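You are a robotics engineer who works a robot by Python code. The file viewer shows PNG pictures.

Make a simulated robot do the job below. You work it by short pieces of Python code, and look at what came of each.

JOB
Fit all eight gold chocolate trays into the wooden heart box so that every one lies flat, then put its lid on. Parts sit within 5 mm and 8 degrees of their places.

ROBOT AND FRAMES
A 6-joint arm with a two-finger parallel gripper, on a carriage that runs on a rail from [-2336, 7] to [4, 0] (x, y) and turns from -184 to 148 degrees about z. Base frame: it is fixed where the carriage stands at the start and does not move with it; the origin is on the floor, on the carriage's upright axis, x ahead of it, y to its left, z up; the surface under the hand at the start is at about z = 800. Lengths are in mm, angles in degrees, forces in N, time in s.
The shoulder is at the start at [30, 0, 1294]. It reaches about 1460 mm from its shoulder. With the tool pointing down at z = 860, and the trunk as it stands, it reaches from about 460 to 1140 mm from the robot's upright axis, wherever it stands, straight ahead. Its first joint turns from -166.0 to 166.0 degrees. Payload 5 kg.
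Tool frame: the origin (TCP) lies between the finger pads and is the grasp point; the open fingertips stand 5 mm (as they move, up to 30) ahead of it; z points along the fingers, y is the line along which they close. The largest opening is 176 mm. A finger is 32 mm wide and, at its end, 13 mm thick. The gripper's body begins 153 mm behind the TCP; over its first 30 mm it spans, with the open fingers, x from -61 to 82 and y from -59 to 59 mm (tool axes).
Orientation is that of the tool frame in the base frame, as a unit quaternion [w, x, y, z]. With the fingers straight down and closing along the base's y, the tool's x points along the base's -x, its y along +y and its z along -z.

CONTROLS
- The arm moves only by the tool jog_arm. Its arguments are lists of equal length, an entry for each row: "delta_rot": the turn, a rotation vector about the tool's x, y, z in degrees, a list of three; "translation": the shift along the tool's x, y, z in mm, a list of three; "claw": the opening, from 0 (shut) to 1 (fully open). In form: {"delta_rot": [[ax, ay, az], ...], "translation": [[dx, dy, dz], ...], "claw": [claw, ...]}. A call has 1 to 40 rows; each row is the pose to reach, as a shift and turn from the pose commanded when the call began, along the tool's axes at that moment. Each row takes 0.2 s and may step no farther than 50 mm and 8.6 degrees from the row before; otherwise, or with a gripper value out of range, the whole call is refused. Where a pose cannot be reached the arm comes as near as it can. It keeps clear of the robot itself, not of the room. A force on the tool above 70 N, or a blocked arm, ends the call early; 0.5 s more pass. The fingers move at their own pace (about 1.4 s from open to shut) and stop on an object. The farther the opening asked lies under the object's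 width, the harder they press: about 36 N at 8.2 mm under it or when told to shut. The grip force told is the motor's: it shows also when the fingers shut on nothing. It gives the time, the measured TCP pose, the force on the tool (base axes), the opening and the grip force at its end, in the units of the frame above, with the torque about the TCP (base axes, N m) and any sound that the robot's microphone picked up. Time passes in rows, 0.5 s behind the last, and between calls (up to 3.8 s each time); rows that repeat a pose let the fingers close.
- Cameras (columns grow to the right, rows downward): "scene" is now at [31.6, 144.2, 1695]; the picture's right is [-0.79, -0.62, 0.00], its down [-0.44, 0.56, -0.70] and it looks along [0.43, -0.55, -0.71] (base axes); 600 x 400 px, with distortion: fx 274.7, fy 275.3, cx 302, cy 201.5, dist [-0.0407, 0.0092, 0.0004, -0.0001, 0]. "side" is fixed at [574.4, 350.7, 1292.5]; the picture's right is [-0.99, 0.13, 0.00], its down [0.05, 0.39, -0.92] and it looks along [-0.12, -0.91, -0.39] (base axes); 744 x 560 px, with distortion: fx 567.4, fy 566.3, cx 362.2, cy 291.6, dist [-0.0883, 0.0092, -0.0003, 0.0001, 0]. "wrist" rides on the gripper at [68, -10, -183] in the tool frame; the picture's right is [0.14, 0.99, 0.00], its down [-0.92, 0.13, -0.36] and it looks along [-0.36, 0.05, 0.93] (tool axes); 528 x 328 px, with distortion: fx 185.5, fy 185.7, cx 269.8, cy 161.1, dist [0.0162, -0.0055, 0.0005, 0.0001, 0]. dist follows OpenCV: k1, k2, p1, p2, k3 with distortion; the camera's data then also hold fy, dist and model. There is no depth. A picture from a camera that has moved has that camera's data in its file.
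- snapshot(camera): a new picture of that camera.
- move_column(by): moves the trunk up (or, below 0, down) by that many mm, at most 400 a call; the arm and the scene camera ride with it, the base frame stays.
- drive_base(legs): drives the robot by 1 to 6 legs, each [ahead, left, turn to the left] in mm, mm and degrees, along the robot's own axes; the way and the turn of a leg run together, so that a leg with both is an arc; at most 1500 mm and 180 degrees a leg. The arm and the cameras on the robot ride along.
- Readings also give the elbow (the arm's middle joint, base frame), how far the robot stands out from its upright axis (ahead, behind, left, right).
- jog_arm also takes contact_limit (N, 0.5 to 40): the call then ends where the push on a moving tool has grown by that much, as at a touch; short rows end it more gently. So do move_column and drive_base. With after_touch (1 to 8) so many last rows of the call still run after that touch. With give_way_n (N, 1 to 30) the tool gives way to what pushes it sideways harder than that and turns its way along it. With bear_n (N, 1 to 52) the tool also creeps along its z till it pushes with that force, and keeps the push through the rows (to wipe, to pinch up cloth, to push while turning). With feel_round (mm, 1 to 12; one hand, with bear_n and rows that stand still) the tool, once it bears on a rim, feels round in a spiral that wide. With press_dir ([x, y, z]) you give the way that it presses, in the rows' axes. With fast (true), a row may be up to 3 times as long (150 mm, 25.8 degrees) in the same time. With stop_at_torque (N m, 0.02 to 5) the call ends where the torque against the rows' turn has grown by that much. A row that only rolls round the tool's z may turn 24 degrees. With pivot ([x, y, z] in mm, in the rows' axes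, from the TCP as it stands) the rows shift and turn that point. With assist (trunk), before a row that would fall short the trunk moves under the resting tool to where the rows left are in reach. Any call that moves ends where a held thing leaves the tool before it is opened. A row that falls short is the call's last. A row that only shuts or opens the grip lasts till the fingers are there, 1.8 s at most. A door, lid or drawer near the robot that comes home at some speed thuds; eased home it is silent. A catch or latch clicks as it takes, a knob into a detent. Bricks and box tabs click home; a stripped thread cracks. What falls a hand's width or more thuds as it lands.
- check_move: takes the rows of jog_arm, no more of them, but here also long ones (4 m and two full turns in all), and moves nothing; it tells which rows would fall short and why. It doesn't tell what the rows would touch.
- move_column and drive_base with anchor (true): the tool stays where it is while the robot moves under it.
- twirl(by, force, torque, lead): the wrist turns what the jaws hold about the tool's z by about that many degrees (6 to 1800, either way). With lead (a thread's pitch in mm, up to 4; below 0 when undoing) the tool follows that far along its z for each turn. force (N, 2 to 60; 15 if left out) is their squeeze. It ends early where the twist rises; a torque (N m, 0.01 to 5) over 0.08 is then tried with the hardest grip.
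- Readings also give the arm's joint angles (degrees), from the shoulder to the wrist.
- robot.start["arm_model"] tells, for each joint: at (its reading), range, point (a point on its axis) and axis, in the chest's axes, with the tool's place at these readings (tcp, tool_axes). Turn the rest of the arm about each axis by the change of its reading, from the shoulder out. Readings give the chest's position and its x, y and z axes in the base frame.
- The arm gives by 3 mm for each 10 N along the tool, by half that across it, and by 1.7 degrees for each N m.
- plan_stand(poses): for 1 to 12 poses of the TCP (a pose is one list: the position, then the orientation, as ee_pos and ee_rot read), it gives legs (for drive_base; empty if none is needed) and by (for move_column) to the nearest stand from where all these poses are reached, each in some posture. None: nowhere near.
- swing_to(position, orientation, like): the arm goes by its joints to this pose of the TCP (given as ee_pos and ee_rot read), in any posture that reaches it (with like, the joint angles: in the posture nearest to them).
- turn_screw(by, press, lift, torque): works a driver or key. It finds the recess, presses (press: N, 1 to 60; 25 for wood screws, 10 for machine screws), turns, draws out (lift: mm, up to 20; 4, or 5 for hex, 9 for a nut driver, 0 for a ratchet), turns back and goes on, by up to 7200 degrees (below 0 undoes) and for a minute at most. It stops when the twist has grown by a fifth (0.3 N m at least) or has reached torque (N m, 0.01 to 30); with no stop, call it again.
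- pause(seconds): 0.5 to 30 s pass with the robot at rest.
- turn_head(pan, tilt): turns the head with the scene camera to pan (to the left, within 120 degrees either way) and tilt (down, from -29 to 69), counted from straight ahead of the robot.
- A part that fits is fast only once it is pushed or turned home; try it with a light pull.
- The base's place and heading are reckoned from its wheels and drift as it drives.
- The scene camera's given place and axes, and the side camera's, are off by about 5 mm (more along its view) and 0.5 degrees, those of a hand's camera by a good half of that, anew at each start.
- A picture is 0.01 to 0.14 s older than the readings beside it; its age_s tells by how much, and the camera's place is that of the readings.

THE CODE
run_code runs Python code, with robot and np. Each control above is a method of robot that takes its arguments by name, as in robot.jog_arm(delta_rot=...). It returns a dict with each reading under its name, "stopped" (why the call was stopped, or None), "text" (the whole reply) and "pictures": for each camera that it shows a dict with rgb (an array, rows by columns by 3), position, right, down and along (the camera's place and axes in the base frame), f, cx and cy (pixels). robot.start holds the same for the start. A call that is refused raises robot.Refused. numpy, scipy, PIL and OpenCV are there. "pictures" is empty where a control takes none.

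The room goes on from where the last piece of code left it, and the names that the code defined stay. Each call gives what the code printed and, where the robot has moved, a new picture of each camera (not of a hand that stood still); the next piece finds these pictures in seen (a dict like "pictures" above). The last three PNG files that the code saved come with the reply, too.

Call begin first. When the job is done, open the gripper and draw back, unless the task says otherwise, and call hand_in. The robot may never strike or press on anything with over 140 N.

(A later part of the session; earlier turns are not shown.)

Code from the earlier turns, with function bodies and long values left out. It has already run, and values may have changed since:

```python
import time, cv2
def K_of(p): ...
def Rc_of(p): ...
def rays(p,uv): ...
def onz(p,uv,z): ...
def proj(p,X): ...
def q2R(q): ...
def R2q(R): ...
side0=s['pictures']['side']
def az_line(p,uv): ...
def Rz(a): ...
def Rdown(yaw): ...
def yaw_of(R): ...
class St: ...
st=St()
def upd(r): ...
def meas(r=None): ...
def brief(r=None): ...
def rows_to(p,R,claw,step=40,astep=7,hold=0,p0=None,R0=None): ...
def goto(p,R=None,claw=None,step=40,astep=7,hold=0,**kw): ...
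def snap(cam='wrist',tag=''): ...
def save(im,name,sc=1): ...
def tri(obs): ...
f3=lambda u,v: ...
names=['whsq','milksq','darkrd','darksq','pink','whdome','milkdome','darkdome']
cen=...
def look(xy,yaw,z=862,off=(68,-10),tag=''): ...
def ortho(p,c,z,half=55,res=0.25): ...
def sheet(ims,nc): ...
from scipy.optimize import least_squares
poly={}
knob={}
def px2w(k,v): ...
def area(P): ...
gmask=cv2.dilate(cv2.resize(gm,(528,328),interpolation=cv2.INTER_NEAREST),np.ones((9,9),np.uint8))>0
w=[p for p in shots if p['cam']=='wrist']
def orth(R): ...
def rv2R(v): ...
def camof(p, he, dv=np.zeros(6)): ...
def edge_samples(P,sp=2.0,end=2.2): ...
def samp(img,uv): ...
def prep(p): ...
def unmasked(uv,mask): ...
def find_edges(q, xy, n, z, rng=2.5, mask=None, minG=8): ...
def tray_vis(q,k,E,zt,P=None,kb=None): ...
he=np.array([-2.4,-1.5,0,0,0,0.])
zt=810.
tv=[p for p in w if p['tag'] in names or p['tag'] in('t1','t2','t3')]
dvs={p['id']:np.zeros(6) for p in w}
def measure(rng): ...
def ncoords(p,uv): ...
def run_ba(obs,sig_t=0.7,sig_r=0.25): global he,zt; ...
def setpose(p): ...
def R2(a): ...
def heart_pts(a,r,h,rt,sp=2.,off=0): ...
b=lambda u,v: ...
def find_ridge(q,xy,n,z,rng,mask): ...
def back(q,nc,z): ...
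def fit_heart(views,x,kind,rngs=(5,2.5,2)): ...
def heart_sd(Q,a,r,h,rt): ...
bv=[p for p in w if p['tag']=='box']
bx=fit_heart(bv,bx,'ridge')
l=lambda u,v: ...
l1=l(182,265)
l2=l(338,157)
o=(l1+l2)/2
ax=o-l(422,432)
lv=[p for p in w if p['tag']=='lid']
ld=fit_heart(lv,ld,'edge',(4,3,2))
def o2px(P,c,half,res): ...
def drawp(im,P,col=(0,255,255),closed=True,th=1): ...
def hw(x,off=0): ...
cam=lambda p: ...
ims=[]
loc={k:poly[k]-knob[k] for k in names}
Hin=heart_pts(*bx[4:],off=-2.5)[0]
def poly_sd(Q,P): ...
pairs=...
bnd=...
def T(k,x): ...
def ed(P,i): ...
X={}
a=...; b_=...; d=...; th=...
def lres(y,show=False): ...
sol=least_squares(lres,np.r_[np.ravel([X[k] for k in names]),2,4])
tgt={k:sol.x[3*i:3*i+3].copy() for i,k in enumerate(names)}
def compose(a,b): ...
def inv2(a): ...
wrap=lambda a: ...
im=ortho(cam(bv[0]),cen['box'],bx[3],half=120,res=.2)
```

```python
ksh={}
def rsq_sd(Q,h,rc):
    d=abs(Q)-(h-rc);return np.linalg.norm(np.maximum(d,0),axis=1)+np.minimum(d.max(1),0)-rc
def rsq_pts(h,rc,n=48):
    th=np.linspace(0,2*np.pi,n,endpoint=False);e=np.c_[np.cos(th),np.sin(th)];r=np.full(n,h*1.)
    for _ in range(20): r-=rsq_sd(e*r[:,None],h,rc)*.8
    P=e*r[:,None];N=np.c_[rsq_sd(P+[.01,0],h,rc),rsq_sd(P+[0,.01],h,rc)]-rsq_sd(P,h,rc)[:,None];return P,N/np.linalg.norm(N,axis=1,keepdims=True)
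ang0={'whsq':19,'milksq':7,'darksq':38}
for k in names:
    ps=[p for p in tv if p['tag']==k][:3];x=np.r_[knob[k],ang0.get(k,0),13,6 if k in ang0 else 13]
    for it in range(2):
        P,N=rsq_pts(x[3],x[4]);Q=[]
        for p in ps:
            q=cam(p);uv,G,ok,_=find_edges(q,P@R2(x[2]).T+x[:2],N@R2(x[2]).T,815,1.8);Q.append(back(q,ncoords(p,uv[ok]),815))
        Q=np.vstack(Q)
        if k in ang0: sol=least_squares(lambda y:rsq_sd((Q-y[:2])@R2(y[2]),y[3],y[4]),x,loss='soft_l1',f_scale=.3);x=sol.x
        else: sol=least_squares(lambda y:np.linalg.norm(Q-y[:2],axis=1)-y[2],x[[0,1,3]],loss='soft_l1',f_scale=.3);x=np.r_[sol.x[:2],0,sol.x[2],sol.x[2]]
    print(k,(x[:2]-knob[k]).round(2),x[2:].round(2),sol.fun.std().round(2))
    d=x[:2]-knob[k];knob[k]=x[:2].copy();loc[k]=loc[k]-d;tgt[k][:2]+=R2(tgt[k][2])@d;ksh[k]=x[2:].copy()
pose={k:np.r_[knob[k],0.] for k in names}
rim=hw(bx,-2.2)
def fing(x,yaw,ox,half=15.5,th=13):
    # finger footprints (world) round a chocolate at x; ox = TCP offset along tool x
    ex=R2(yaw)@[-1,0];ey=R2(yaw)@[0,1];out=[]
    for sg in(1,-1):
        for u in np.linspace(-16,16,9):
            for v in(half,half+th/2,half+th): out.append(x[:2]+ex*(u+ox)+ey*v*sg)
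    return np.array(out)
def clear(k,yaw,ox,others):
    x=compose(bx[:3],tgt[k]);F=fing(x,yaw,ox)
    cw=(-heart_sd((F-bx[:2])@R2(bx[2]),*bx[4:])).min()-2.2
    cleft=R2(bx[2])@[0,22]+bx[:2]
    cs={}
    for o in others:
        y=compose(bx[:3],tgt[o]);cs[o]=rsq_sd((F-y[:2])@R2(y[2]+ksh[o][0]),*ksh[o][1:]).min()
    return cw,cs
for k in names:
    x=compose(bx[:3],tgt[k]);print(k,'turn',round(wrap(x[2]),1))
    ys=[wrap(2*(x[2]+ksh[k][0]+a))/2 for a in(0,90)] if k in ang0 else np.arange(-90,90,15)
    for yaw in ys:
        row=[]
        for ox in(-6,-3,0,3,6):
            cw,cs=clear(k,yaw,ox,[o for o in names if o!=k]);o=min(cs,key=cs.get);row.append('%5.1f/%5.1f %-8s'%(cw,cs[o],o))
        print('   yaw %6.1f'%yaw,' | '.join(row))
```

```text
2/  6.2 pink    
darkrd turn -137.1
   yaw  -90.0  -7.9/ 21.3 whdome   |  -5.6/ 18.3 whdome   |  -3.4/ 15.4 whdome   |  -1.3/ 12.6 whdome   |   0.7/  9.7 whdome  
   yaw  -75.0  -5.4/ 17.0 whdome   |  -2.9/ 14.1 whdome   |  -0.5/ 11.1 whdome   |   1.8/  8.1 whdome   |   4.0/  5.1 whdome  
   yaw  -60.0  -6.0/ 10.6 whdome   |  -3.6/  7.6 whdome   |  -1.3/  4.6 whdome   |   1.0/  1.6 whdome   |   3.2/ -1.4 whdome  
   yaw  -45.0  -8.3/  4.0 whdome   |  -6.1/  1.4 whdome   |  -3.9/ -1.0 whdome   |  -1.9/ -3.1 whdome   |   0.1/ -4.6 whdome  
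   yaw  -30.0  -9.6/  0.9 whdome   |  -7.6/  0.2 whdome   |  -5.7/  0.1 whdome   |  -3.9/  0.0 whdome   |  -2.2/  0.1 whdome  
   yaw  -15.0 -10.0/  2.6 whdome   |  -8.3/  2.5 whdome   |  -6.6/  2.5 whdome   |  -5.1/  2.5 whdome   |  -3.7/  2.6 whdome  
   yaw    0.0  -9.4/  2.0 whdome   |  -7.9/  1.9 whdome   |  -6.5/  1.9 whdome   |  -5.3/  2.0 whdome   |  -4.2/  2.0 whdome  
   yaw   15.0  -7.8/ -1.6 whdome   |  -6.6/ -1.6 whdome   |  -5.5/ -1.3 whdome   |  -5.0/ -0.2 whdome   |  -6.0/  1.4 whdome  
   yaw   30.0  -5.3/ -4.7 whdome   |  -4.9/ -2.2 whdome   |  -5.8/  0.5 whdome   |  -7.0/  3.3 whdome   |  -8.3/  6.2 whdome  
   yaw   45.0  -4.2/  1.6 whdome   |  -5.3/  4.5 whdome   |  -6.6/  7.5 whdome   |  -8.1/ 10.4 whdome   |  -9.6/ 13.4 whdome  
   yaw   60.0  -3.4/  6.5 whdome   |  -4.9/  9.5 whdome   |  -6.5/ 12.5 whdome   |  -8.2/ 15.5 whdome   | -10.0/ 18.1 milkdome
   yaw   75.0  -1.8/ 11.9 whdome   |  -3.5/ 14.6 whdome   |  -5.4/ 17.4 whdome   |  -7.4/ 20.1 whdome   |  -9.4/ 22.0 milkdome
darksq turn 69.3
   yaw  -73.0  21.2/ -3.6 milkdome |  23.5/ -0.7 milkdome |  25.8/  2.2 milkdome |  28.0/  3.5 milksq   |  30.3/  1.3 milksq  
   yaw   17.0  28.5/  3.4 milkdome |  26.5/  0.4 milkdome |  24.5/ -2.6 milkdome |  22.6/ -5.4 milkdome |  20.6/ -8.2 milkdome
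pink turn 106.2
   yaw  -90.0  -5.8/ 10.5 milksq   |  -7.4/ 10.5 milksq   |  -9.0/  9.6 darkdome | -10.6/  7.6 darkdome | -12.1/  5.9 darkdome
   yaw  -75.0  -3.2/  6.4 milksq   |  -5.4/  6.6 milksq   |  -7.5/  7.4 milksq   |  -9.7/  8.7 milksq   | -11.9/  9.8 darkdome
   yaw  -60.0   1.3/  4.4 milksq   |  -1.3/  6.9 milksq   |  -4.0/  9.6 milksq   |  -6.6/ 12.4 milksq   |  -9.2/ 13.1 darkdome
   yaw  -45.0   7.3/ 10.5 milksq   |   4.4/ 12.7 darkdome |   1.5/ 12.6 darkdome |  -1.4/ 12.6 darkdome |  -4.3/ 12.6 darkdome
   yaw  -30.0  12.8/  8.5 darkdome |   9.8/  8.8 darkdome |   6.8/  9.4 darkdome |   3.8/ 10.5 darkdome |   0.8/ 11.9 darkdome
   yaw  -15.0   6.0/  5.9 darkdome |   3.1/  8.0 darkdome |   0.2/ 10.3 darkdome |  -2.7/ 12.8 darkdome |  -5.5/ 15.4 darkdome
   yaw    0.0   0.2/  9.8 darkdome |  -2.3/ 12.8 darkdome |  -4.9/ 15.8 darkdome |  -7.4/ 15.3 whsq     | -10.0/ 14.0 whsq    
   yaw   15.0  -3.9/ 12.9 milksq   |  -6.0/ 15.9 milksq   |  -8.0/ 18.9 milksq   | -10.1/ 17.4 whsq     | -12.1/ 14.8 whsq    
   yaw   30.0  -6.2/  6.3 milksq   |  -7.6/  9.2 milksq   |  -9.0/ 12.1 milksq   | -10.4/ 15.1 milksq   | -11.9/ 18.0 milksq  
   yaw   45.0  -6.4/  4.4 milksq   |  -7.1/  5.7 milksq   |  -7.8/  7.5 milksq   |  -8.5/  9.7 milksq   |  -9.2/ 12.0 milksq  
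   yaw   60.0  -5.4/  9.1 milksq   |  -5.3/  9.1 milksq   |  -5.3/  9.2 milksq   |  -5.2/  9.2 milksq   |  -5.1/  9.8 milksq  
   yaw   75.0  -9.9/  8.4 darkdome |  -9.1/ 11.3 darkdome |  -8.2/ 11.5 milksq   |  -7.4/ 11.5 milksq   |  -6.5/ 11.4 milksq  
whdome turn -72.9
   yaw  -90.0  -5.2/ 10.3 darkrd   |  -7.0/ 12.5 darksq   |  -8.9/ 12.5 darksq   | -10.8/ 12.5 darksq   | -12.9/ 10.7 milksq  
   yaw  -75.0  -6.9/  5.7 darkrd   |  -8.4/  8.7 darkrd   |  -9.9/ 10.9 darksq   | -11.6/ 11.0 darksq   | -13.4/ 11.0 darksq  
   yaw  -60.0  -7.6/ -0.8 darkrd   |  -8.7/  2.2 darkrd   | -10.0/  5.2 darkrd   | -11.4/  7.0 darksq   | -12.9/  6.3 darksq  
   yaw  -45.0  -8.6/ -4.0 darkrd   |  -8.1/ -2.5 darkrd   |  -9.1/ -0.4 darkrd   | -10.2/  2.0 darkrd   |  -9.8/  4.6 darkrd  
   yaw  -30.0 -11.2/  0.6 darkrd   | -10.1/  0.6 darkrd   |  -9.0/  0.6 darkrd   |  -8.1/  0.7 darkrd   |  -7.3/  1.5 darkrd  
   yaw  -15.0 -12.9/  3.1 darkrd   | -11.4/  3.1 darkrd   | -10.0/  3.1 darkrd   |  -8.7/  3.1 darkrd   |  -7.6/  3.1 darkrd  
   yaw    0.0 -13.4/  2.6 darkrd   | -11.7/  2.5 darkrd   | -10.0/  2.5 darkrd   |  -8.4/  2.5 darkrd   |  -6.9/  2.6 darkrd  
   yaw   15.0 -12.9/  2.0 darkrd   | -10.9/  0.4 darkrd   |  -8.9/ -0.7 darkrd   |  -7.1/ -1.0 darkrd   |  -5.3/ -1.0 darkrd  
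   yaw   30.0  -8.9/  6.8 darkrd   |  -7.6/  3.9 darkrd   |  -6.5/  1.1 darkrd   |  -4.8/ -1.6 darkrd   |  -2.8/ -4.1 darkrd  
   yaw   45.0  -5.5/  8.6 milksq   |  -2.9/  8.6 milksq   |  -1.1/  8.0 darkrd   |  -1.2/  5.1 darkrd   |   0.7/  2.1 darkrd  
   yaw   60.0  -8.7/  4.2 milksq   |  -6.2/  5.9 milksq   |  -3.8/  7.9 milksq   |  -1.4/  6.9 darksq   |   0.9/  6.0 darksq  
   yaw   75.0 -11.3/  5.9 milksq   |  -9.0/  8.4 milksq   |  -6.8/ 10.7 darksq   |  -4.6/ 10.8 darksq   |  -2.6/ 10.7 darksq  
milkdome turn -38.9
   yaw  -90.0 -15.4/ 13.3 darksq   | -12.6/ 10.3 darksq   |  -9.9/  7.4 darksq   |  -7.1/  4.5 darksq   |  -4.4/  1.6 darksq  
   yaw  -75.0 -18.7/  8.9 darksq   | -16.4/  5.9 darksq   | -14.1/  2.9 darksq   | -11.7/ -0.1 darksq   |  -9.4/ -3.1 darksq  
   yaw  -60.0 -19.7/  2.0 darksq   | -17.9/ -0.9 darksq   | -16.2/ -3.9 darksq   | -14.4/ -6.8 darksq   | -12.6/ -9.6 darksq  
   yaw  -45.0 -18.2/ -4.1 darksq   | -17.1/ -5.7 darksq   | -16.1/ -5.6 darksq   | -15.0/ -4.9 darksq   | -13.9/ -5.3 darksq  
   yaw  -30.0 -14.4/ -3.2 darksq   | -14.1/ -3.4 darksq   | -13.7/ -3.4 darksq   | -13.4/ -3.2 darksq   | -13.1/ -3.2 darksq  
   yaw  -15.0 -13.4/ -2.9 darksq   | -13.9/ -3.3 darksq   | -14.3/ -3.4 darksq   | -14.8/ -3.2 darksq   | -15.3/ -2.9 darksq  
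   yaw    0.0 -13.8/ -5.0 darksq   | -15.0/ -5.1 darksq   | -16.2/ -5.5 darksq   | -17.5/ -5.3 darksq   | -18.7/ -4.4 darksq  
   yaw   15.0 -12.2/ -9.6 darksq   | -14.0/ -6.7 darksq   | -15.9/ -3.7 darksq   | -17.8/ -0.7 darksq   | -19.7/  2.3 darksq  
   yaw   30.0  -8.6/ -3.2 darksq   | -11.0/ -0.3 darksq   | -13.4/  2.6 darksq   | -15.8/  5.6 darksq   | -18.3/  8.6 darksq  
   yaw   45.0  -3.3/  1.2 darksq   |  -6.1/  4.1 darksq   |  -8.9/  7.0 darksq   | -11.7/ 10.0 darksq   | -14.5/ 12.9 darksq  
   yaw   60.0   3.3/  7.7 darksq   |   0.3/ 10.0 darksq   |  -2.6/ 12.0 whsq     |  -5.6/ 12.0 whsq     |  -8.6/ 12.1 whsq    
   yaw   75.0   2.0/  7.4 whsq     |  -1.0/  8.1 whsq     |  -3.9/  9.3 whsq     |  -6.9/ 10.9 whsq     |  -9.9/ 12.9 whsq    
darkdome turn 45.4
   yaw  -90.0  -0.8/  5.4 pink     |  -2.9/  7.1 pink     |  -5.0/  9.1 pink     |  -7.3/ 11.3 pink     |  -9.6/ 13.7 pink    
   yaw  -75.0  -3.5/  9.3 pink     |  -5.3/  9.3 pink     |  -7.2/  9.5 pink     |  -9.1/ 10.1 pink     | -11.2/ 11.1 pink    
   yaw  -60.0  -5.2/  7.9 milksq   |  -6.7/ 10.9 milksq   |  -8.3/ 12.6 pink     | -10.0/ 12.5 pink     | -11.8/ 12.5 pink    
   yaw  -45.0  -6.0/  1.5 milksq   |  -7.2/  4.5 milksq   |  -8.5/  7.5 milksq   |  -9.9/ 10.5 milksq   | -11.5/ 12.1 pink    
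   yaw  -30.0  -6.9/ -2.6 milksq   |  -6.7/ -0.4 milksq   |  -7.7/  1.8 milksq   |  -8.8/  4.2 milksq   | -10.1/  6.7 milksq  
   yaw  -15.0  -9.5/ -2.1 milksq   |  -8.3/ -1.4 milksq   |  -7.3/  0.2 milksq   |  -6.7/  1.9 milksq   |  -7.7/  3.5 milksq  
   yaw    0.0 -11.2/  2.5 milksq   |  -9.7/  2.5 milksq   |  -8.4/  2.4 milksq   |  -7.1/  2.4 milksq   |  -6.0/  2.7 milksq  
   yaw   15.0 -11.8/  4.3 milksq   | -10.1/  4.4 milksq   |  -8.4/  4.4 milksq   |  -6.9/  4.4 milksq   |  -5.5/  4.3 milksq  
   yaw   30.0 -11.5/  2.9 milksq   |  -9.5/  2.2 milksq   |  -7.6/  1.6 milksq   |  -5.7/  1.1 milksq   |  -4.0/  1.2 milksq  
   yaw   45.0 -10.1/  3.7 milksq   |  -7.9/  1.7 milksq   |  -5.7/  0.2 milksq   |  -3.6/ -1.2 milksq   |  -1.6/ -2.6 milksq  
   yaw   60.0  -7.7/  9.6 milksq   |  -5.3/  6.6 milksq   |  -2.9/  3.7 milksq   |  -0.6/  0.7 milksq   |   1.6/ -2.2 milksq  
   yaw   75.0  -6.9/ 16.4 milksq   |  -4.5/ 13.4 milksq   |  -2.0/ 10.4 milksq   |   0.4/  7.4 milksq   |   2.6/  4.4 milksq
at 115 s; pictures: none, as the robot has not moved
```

```python
print({k:ksh[k].round(1) for k in names})
# floor height: inner wall foot seen on the far walls, for trial heights
for p in bv:
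    q=cam(p);P,N=heart_pts(*bx[4:],off=-2.0);W=P@R2(bx[2]).T+bx[:2];Nw=N@R2(bx[2]).T
    dd=((W-q['position'][:2])*Nw).sum(1);sel=(dd>75)&(abs(P[:,0])>12)
    zs=np.arange(798,830,.25);pr=[]
    for z in zs:
        uv=proj(q,np.c_[W[sel],np.full(sel.sum(),z)]);pr.append(samp(prep(p),uv)[unmasked(uv,gmask)].mean(0))
    pr=np.array(pr);c=pr[:,1]/pr[:,0];g=np.gradient(c);print(p['id'],sel.sum(),'floor z',zs[g[:60].argmax()])
sd=side0
ims=[]
for k in names:
    uv=proj(sd,[[*knob[k],815]])[0].round().astype(int);ims.append(cv2.resize(sd['rgb'][uv[1]-22:uv[1]+22,uv[0]-28:uv[0]+24],None,fx=9,fy=9,interpolation=cv2.INTER_CUBIC))
save(sheet(ims,4),'a.png')
# side elevations from oblique wrist views: resample on a vertical plane through the chocolate
def elev(q,c,half=25,z0=798,z1=838,res=.1):
    d=c-q['position'][:2];d/=np.linalg.norm(d);t=np.array([d[1],-d[0]]);u=np.arange(-half,half,res);z=np.arange(z1,z0,-res)
    U,Z=np.meshgrid(u,z);uv=proj(q,np.c_[c[0]+U.ravel()*t[0],c[1]+U.ravel()*t[1],Z.ravel()]).astype(np.float32).reshape(*U.shape,2)
    return cv2.remap(q['rgb'],uv[...,0],uv[...,1],cv2.INTER_CUBIC)
ims=[]
for k in names:
    best=None
    for p in w:
        q=cam(p);uv=proj(q,[[*knob[k],805],[*knob[k],830]]);dist=np.linalg.norm(knob[k]-q['position'][:2])
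        if unmasked(uv,gmask).all() and (np.r_[knob[k],815]-q['position'])@q['along']>50:
            sc=np.linalg.norm(uv[0]-uv[1])
            if best is None or sc>best[0]: best=(sc,q,dist)
    im=elev(best[1],knob[k],z0=790,z1=845);print(k,best[0],best[2])
    for z in(810,815,820,825,830): cv2.line(im,(230,int((845-z)*10)),(270,int((845-z)*10)),(0,255,255),1)
    ims.append(im)
save(sheet(ims,4),'b.png')
```

```text
{'whsq': array([19.4, 13.5,  8.1]), 'milksq': array([ 8.4, 12.7,  7.2]), 'darkrd': array([ 0. , 12.7, 12.7]), 'darksq': array([37.8, 12.7,  7.2]), 'pink': array([ 0. , 13.1, 13.1]), 'whdome': array([ 0. , 13.3, 13.3]), 'milkdome': array([ 0. , 12.8, 12.8]), 'darkdome': array([ 0. , 12.6, 12.6])}
35 120 floor z 807.75
36 126 floor z 807.75
37 119 floor z 807.75
38 113 floor z 807.5
39 105 floor z 808.25
40 160 floor z 809.25
41 123 floor z 807.75
42 118 floor z 808.25
whsq 25.198014909067577 262.42483305893836
milksq 26.850721711760983 227.93852011643426
darkrd 27.9160243070071 232.1338838778753
darksq 25.737318273494022 259.3234458811417
pink 21.873673924201032 239.32584173410908
whdome 15.333248355028621 151.12722060774988
milkdome 29.961113782428253 239.96184303996526
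darkdome 24.82037960793787 281.68423332174774
at 115 s; pictures: a.png, b.png
```

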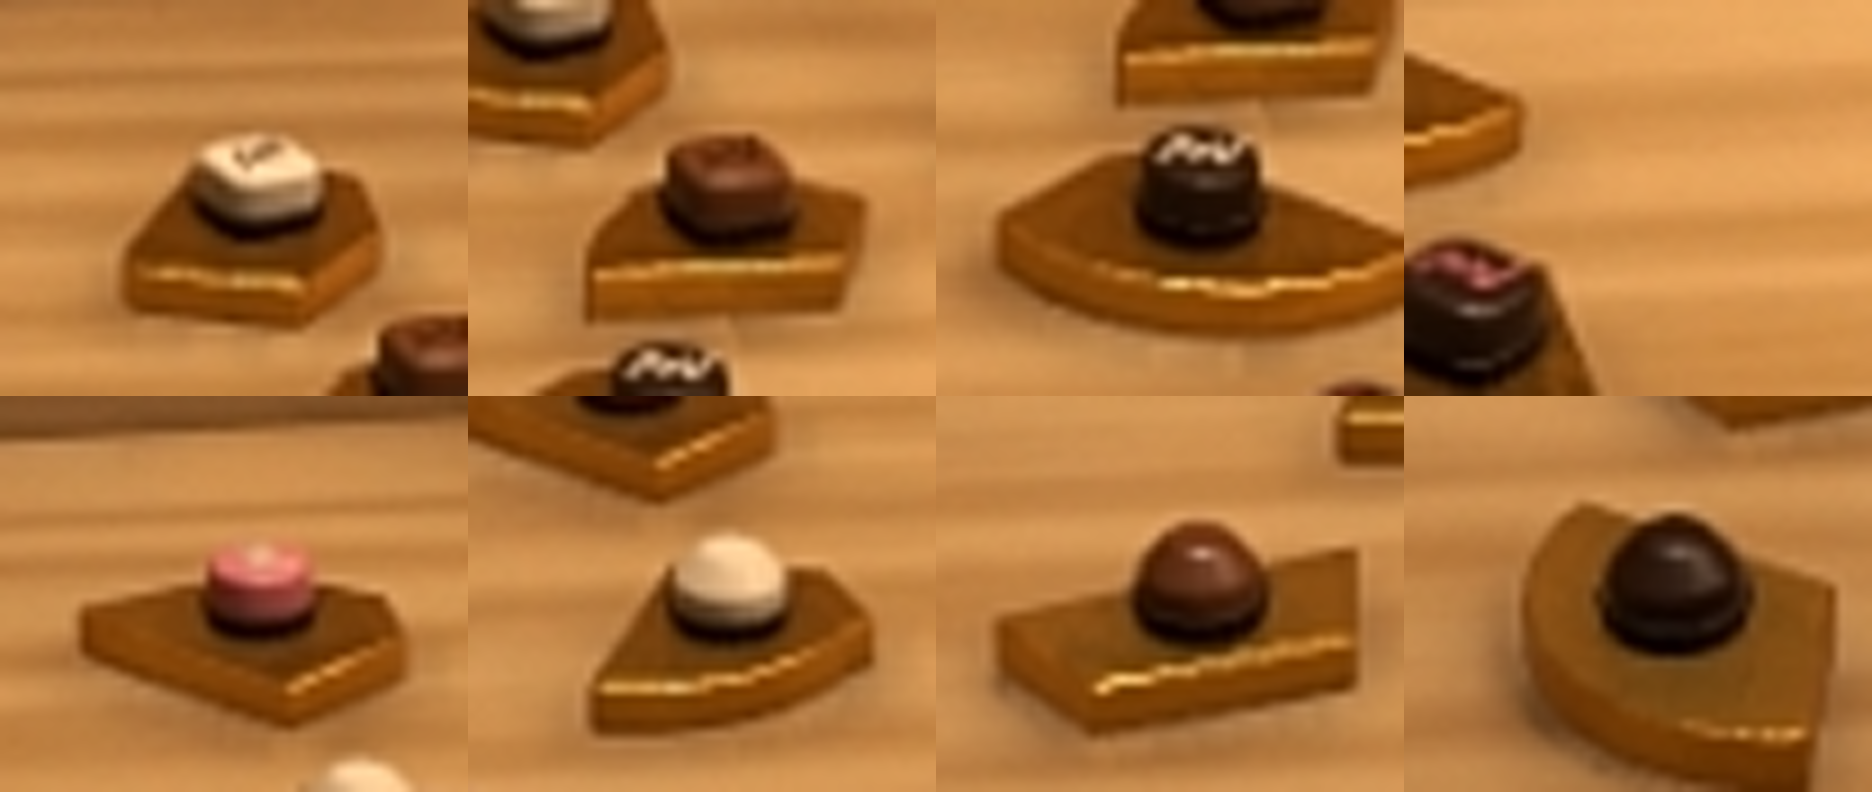

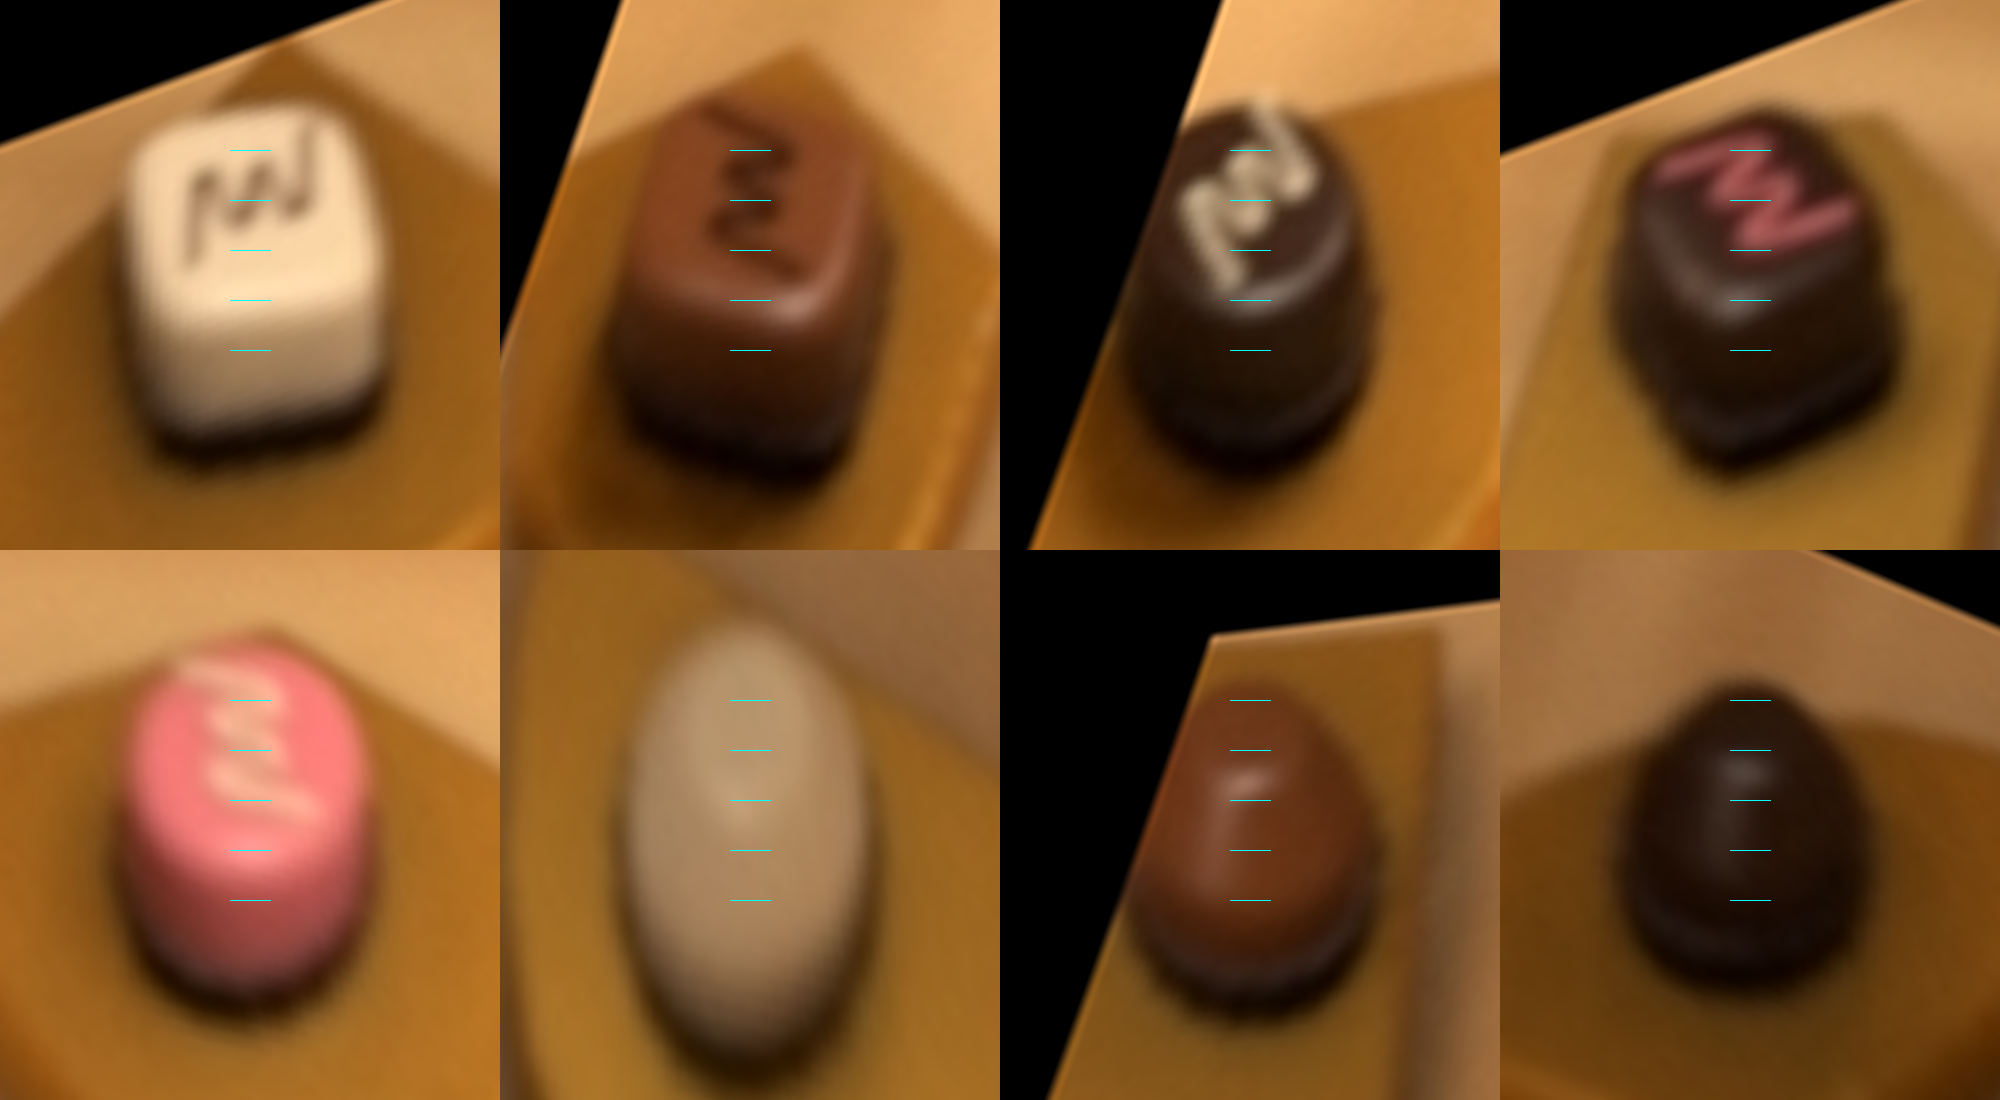

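```python
# inner wall with a rounded cleft
Pc,_=heart_pts(*bx[4:],sp=1.,off=-2.2);Pc=Pc[~((abs(Pc[:,0])<3.5)&(Pc[:,1]>0))]
ci=np.argmin(np.where(Pc[:,1]>0,abs(Pc[:,0]),99));print(Pc[ci])
def clear(k,yaw,ox,others,half=15.):
    x=compose(bx[:3],tgt[k]);F=fing(x,yaw,ox,half)
    cw=-poly_sd((F-bx[:2])@R2(bx[2]),Pc).max();cs={}
    for o in others:
        y=compose(bx[:3],tgt[o]);cs[o]=rsq_sd((F-y[:2])@R2(y[2]+ksh[o][0]),*ksh[o][1:]).min()
    return cw,cs
for k in names:
    x=compose(bx[:3],tgt[k]);print(k,'turn',round(wrap(x[2]),1))
    ys=[wrap(2*(x[2]+ksh[k][0]+a))/2 for a in(0,90)] if k in ang0 else np.arange(-90,90,3)
    for ox in(-9,-6,-3,0,3,6,9):
        out=[]
        for yaw in ys:
            cw,cs=clear(k,yaw,ox,[o for o in names if o!=k]);o=min(cs,key=cs.get);out.append((min(cw,cs[o]+2),yaw,cw,cs[o],o))
        out.sort(reverse=True);print('   ox',ox,' | '.join('yaw %.0f wall %.1f choc %.1f %s'%t[1:] for t in out[:2 if k in ang0 else 1]))
```

```text
[ 3.77334706 24.6608955 ]
whsq turn 177.9
   ox -9 yaw 17 wall -2.0 choc 9.0 milkdome | yaw -73 wall -3.2 choc 11.6 milkdome
   ox -6 yaw -73 wall -2.3 choc 14.6 milkdome | yaw 17 wall -4.0 choc 9.9 milkdome
   ox -3 yaw -73 wall -4.5 choc 14.9 darksq | yaw 17 wall -5.9 choc 11.0 milkdome
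   ox 0 yaw -73 wall -6.8 choc 14.9 darksq | yaw 17 wall -7.9 choc 12.5 milkdome
   ox 3 yaw -73 wall -9.0 choc 14.9 darksq | yaw 17 wall -9.9 choc 14.2 milkdome
   ox 6 yaw -73 wall -11.3 choc 15.1 darksq | yaw 17 wall -11.9 choc 16.1 milkdome
   ox 9 yaw -73 wall -13.5 choc 14.5 pink | yaw 17 wall -13.8 choc 18.2 milkdome
milksq turn 9.0
   ox -9 yaw 17 wall -9.3 choc 5.0 darkdome | yaw -73 wall -10.8 choc 0.2 darksq
   ox -6 yaw 17 wall -7.5 choc 5.0 darkdome | yaw -73 wall -10.8 choc 1.7 darksq
   ox -3 yaw 17 wall -5.1 choc 5.1 darkdome | yaw -73 wall -9.3 choc 3.8 darksq
   ox 0 yaw 17 wall -2.1 choc 5.0 darkdome | yaw -73 wall -7.1 choc 6.3 darksq
   ox 3 yaw 17 wall 0.9 choc 5.0 darkdome | yaw -73 wall -4.9 choc 7.8 pink
   ox 6 yaw 17 wall 3.9 choc 5.0 darkdome | yaw -73 wall -2.8 choc 6.6 pink
   ox 9 yaw 17 wall 6.9 choc 2.7 darksq | yaw -73 wall -0.8 choc 5.8 pink
darkrd turn -137.1
   ox -9 yaw 87 wall 2.4 choc 8.0 whdome
   ox -6 yaw 87 wall 0.5 choc 10.7 whdome
   ox -3 yaw -69 wall -1.4 choc 11.7 whdome
   ox 0 yaw -69 wall 1.1 choc 8.7 whdome
   ox 3 yaw -69 wall 3.5 choc 5.7 whdome
   ox 6 yaw -72 wall 5.1 choc 3.8 whdome
   ox 9 yaw -81 wall 5.1 choc 3.6 whdome
darksq turn 69.3
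   ox -9 yaw 17 wall 29.2 choc 2.5 milksq | yaw -73 wall 19.3 choc -6.6 milkdome
   ox -6 yaw 17 wall 28.8 choc 3.4 milkdome | yaw -73 wall 21.6 choc -3.7 milkdome
   ox -3 yaw 17 wall 26.9 choc 0.5 milkdome | yaw -73 wall 23.8 choc -0.8 milkdome
   ox 0 yaw -73 wall 26.1 choc 2.2 milkdome | yaw 17 wall 24.9 choc -2.4 milkdome
   ox 3 yaw -73 wall 26.2 choc 3.8 milksq | yaw 17 wall 22.9 choc -5.3 milkdome
   ox 6 yaw -73 wall 26.2 choc 1.6 milksq | yaw 17 wall 21.0 choc -7.9 milkdome
   ox 9 yaw -73 wall 26.2 choc 0.0 milksq | yaw 17 wall 19.0 choc -9.8 milkdome
pink turn 106.2
   ox -9 yaw -36 wall 14.5 choc 11.0 milksq
   ox -6 yaw -33 wall 13.0 choc 10.2 darkdome
   ox -3 yaw -33 wall 10.0 choc 10.1 darkdome
   ox 0 yaw -33 wall 7.0 choc 10.4 darkdome
   ox 3 yaw -33 wall 4.0 choc 11.1 darkdome
   ox 6 yaw -33 wall 1.0 choc 12.1 darkdome
   ox 9 yaw -33 wall -2.0 choc 13.4 darkdome
whdome turn -72.9
   ox -9 yaw -90 wall -3.1 choc 7.3 darkrd
   ox -6 yaw -90 wall -4.8 choc 10.1 darkrd
   ox -3 yaw 45 wall -2.7 choc 9.1 milksq
   ox 0 yaw 45 wall -0.1 choc 8.0 darkrd
   ox 3 yaw 45 wall 2.5 choc 5.0 darkrd
   ox 6 yaw 48 wall 4.6 choc 3.2 darkrd
   ox 9 yaw 54 wall 5.2 choc 2.5 darkrd
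milkdome turn -38.9
   ox -9 yaw 66 wall 9.2 choc 8.2 darksq
   ox -6 yaw 66 wall 6.2 choc 10.2 darksq
   ox -3 yaw 66 wall 3.2 choc 11.1 whsq
   ox 0 yaw 66 wall 0.2 choc 11.0 whsq
   ox 3 yaw 66 wall -2.8 choc 11.4 whsq
   ox 6 yaw -90 wall -4.2 choc 1.5 darksq
   ox 9 yaw -90 wall -1.5 choc -1.4 darksq
darkdome turn 45.4
   ox -9 yaw -90 wall 1.5 choc 4.4 pink
   ox -6 yaw -90 wall -0.5 choc 5.8 pink
   ox -3 yaw -90 wall -2.5 choc 7.5 pink
   ox 0 yaw 69 wall -0.5 choc 8.2 milksq
   ox 3 yaw 69 wall 1.9 choc 5.2 milksq
   ox 6 yaw 69 wall 4.3 choc 2.3 milksq
   ox 9 yaw 78 wall 4.4 choc 2.6 milksq
at 115 s; pictures: none, as the robot has not moved
```

```python
_snap=snap
def snap(cam='wrist',tag=''):
    p=_snap(cam,tag)
    if cam=='wrist': setpose(p)
    return p
def grip(mm,n=2):
    c=float(np.clip(mm/176,0,1));r=robot.jog_arm(delta_rot=[[0,0,0]]*n,translation=[[0,0,0]]*n,claw=[c]*n);upd(r);st.claw=c;return r
plan={'pink':(-33,-2),'whsq':(17.3,-3),'darkdome':(69,6),'milksq':(17.4,6),'whdome':(-132,-6),'darkrd':(-69,3),'milkdome':(66,-6),'darksq':(-72.9,2)}
def pick_pose(k):
    yp,ox=plan[k];x=compose(bx[:3],tgt[k]);yaw=yp-wrap(x[2]-pose[k][2])
    if k in ang0: yaw=yaw+wrap(4*(pose[k][2]+ksh[k][0]-yaw))/4
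    return pose[k][:2]+R2(yaw)@[-ox,0],yaw
for k in names: print(k,pick_pose(k))
xy,yaw=pick_pose('pink')
goto([560,-680,930],-90)
goto([*xy,930],yaw);r=grip(34);brief()
goto([*xy,885],yaw,hold=3);brief();a=snap(tag='pink_pre');save(a['rgb'],'a.png',3)
```

```text
whsq (array([ 318.00686346, -703.35134461]), -160.6492158423364)
milksq (array([ 297.42833704, -603.21770072]), 8.43471660523678)
darkrd (array([ 338.48592563, -511.88296965]), 68.09627427953612)
darksq (array([ 285.6937424 , -443.37637225]), -142.2383862520834)
pink (array([ 456.39922339, -729.58902641]), -139.21146350253855)
whdome (array([ 453.17105753, -613.07953632]), -59.14578648609604)
milkdome (array([ 515.97824659, -496.29390493]), 104.89657511228381)
darkdome (array([ 548.9757067 , -400.47710462]), 23.64151842041005)
pos [ 455.9 -730.2  931.6] yaw -139.40 tilt 0.16 F [0.8, -0.1, -0.2] M [0.01, 0.02, 0.0] open 33.3 grip 0.1 stop None
pos [ 455.5 -729.   885.6] yaw -139.40 tilt 0.16 F [-0.4, 0.5, 0.4] M [-0.01, 0.02, 0.03] open 33.3 grip 0.0 stop None
at 121 s; pictures: scene, wrist, side, a.png
```

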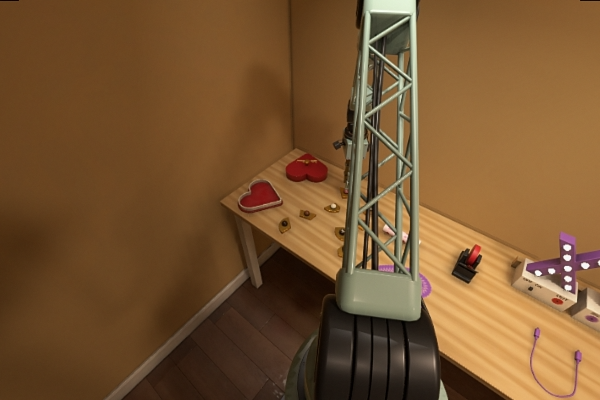

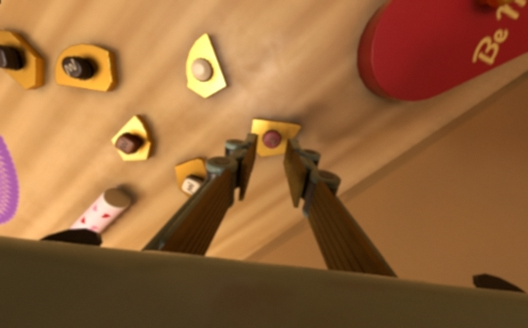

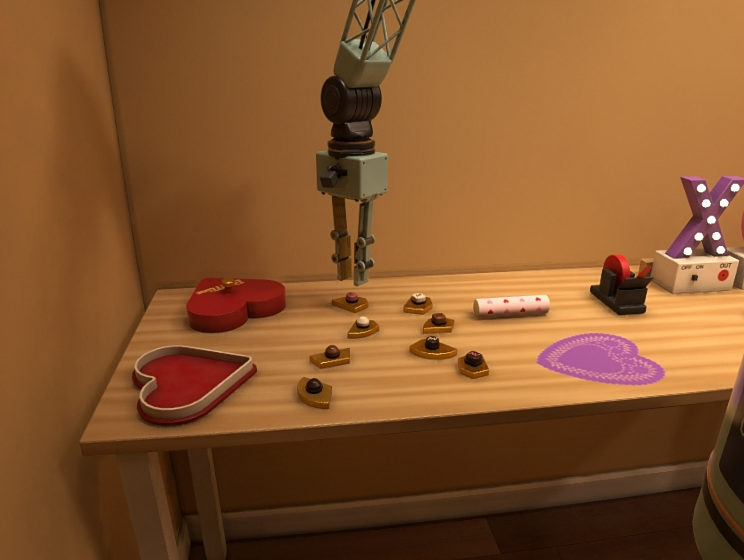

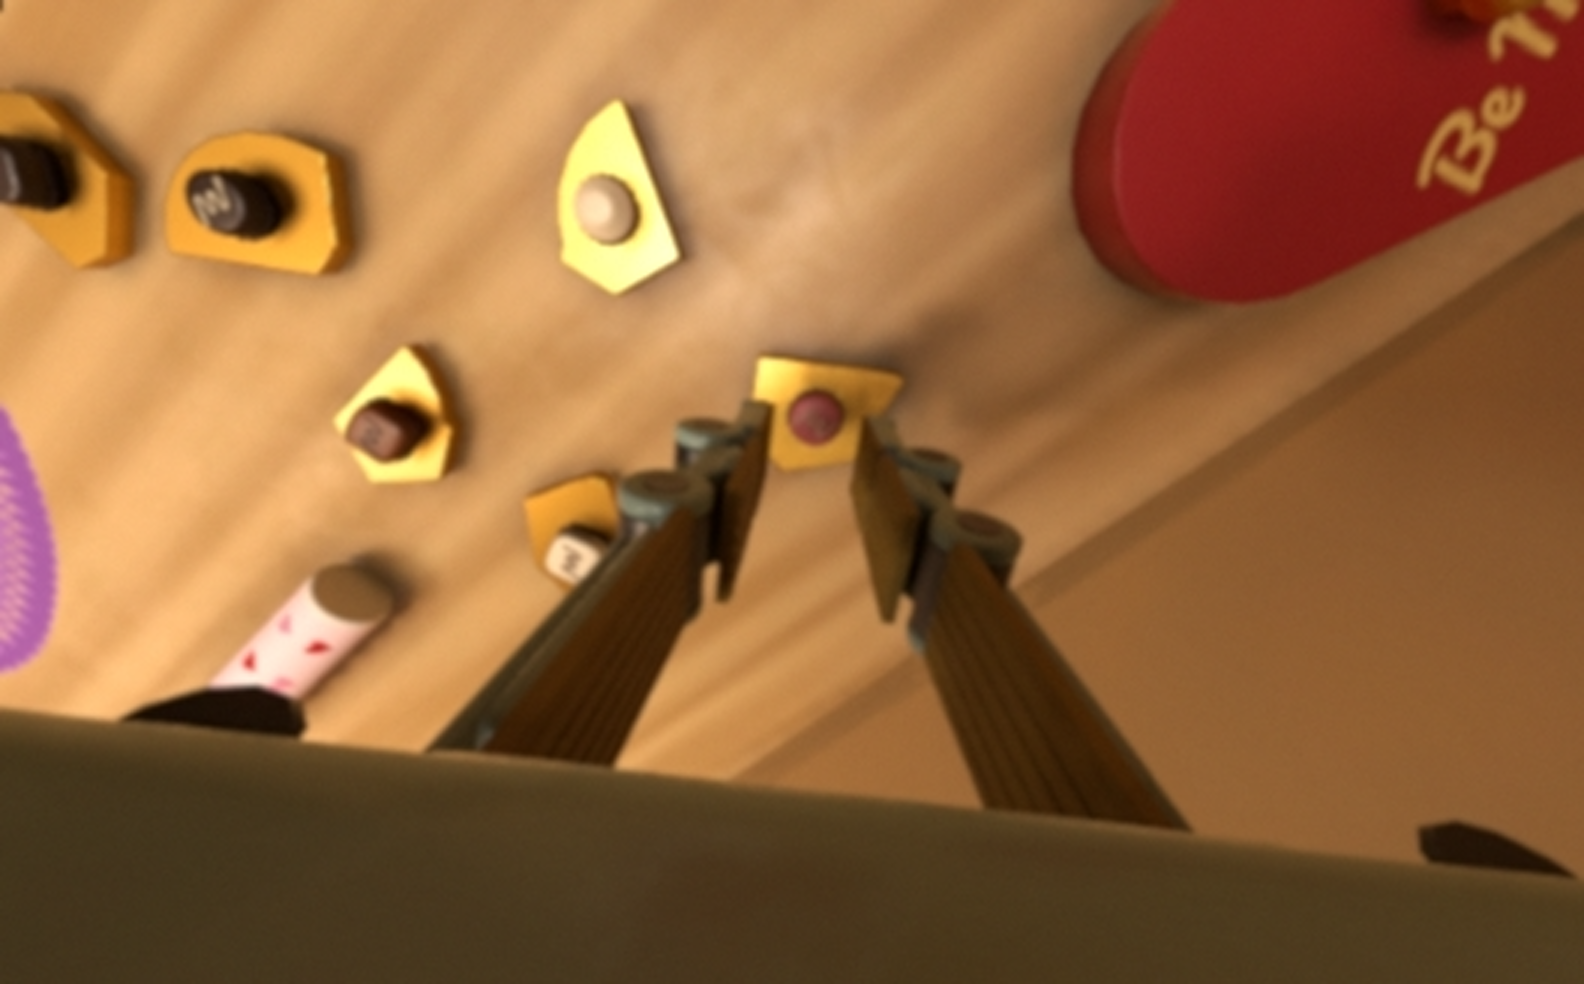

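```python
LF=np.array([(772,402),(745,398),(735,418),(700,415),(672,430),(672,465),(630,472),(615,492),(620,535),(425,750),(612,772),(685,625),(702,610),(705,572),(715,570),(715,603),(728,603),(770,460)],float)
RF=np.array([(862,415),(890,418),(898,446),(940,448),(962,465),(955,508),(1000,515),(1022,540),(1008,585),(1195,832),(985,810),(925,652),(908,642),(910,600),(900,598),(897,622),(882,622),(850,490)],float)
def mask_for(op,dil=5):
    if op>150: return gmask
    m=np.zeros((984,1584),np.uint8);d=(33.3-op)/2*np.array([.99,.13])
    for F,sg in((LF,1),(RF,-1)):
        sc=np.interp(F[:,1],[400,520,760],[2.5,3.3,1.5])[:,None];cv2.fillPoly(m,[np.round(F+sg*d*sc).astype(np.int32)],1)
    for pl in([(0,703),(1584,873),(1584,984),(0,984)],[(115,715),(200,683),(300,690),(310,740)],[(1412,820),(1470,818),(1584,865),(1415,865)]): cv2.fillPoly(m,[np.array(pl,np.int32)],1)
    m=cv2.dilate(cv2.resize(m,(528,328),interpolation=cv2.INTER_AREA),cv2.getStructuringElement(cv2.MORPH_ELLIPSE,(dil,dil)))>0
    m[:4]=m[-4:]=True;m[:,:4]=m[:,-4:]=True;return m
ztop={k:zt for k in names};BIAS=0.41
def line_res(Q,P,ei):
    A=P[ei];t=P[(ei+1)%len(P)]-A;t=t/np.linalg.norm(t,axis=1,keepdims=True);return ((Q-A)*np.c_[t[:,1],-t[:,0]]).sum(1)
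def tray_obs(p,q,k,x,z,rng,mask,extra=None):
    E=edge_samples(loc[k],1.5,2.0);E[:,1:3]=E[:,1:3]@R2(x[2]).T+x[:2];E[:,3:5]=E[:,3:5]@R2(x[2]).T
    E=E[tray_vis(q,k,E,z,kb=x[:2])]
    if extra is not None and len(E): E=E[extra(E)]
    if len(E)==0: return None
    uv,G,ok,sc=find_edges(q,E[:,1:3],E[:,3:5],z,rng,mask,9)
    if ok.sum()<3: return None
    return dict(uv=uv[ok],nc=ncoords(p,uv[ok]),ei=E[ok,0].astype(int),G=G[ok],w=sc[ok]/.35*np.clip(G[ok]/40,.4,1))
def tray_res(q,k,x,z,o):
    Q=(back(q,o['nc'],z)-x[:2])@R2(x[2]);return (line_res(Q,loc[k],o['ei'])-BIAS*(o['G']-40)/100)*o['w']
def fit_table(p,free,fixed,rngs=(3,2,1.6),show=True):
    prep(p);mask=mask_for(p['opening']);y=np.r_[np.zeros(6),np.ravel([pose[k] for k in free])]
    def xs(y): return {**{k:pose[k] for k in fixed},**{k:y[6+3*i:9+3*i] for i,k in enumerate(free)}}
    for rng in rngs:
        q=camof(p,he,y[:6]);X=xs(y);O={k:tray_obs(p,q,k,X[k],zt,rng,mask) for k in X};O={k:o for k,o in O.items() if o}
        def res(y):
            q=camof(p,he,y[:6]);X=xs(y)
            return np.concatenate([tray_res(q,k,X[k],zt,o) for k,o in O.items()]+[y[:6]/([.45]*3+[.1]*3)*2,(y[6:]-np.ravel([pose[k] for k in free]))*.05])
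        y=least_squares(res,y,loss='soft_l1').x
    q=camof(p,he,y[:6]);X=xs(y);dvs[p['id']]=y[:6]
    if show: print('dv',y[:6].round(2),{k:(len(o['ei']),round((tray_res(q,k,X[k],zt,o)/o['w']).std(),2)) for k,o in O.items()})
    return q,X
def true_tool(p):
    dv=dvs.get(p['id'],np.zeros(6));return p['pt']+dv[:3],rv2R(dv[3:])@p['Rt']
def overlay(p,q,items,box=(170,60,370,220),sc=7,pts=None):
    u0,v0,u1,v1=box;im=cv2.resize(p['rgb'][v0:v1,u0:u1],None,fx=sc,fy=sc,interpolation=cv2.INTER_CUBIC)
    f=lambda uv:(uv-[u0,v0]+.5)*sc-.5
    for P,z,col in items: drawp(im,f(proj(q,np.c_[P,np.broadcast_to(z,len(P))])),col)
    if pts is not None:
        for u in f(pts): cv2.circle(im,tuple(np.round(u).astype(int)),2,(0,255,0),-1)
    return im
onTable=list(names)
q,X=fit_table(a,['pink'],[k for k in onTable if k!='pink']);print(X['pink']-pose['pink']);pt,Rt=true_tool(a);print(pt,yaw_of(Rt),'cmd',st.cp,yaw_of(st.cR))
it=[(T('pink',X['pink']),zt,(0,255,255))]
for sg in(1,-1):
    F=np.array([[u,sg*v,29] for u,v in((16,16.65),(16,29.65),(-16,29.65),(-16,16.65))])@Rt.T+pt;it.append((F[:,:2],F[:,2],(255,0,255)))
save(overlay(a,q,it,(210,100,330,200),11),'a.png')
```

```text
dv [ 0.37 -0.2   0.06  0.04 -0.02 -0.  ] {'whsq': (25, 0.28), 'milksq': (49, 0.15), 'darkrd': (54, 0.42), 'whdome': (49, 0.15), 'pink': (44, 0.14)}
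[ 0.63899049  0.37879277 -0.24575686]
[ 455.44433744 -729.37002396  885.91780965] -139.43675328003602 cmd [ 456.39922339 -729.58902641  885.        ] -139.21146350253855
at 121 s; pictures: a.png
```

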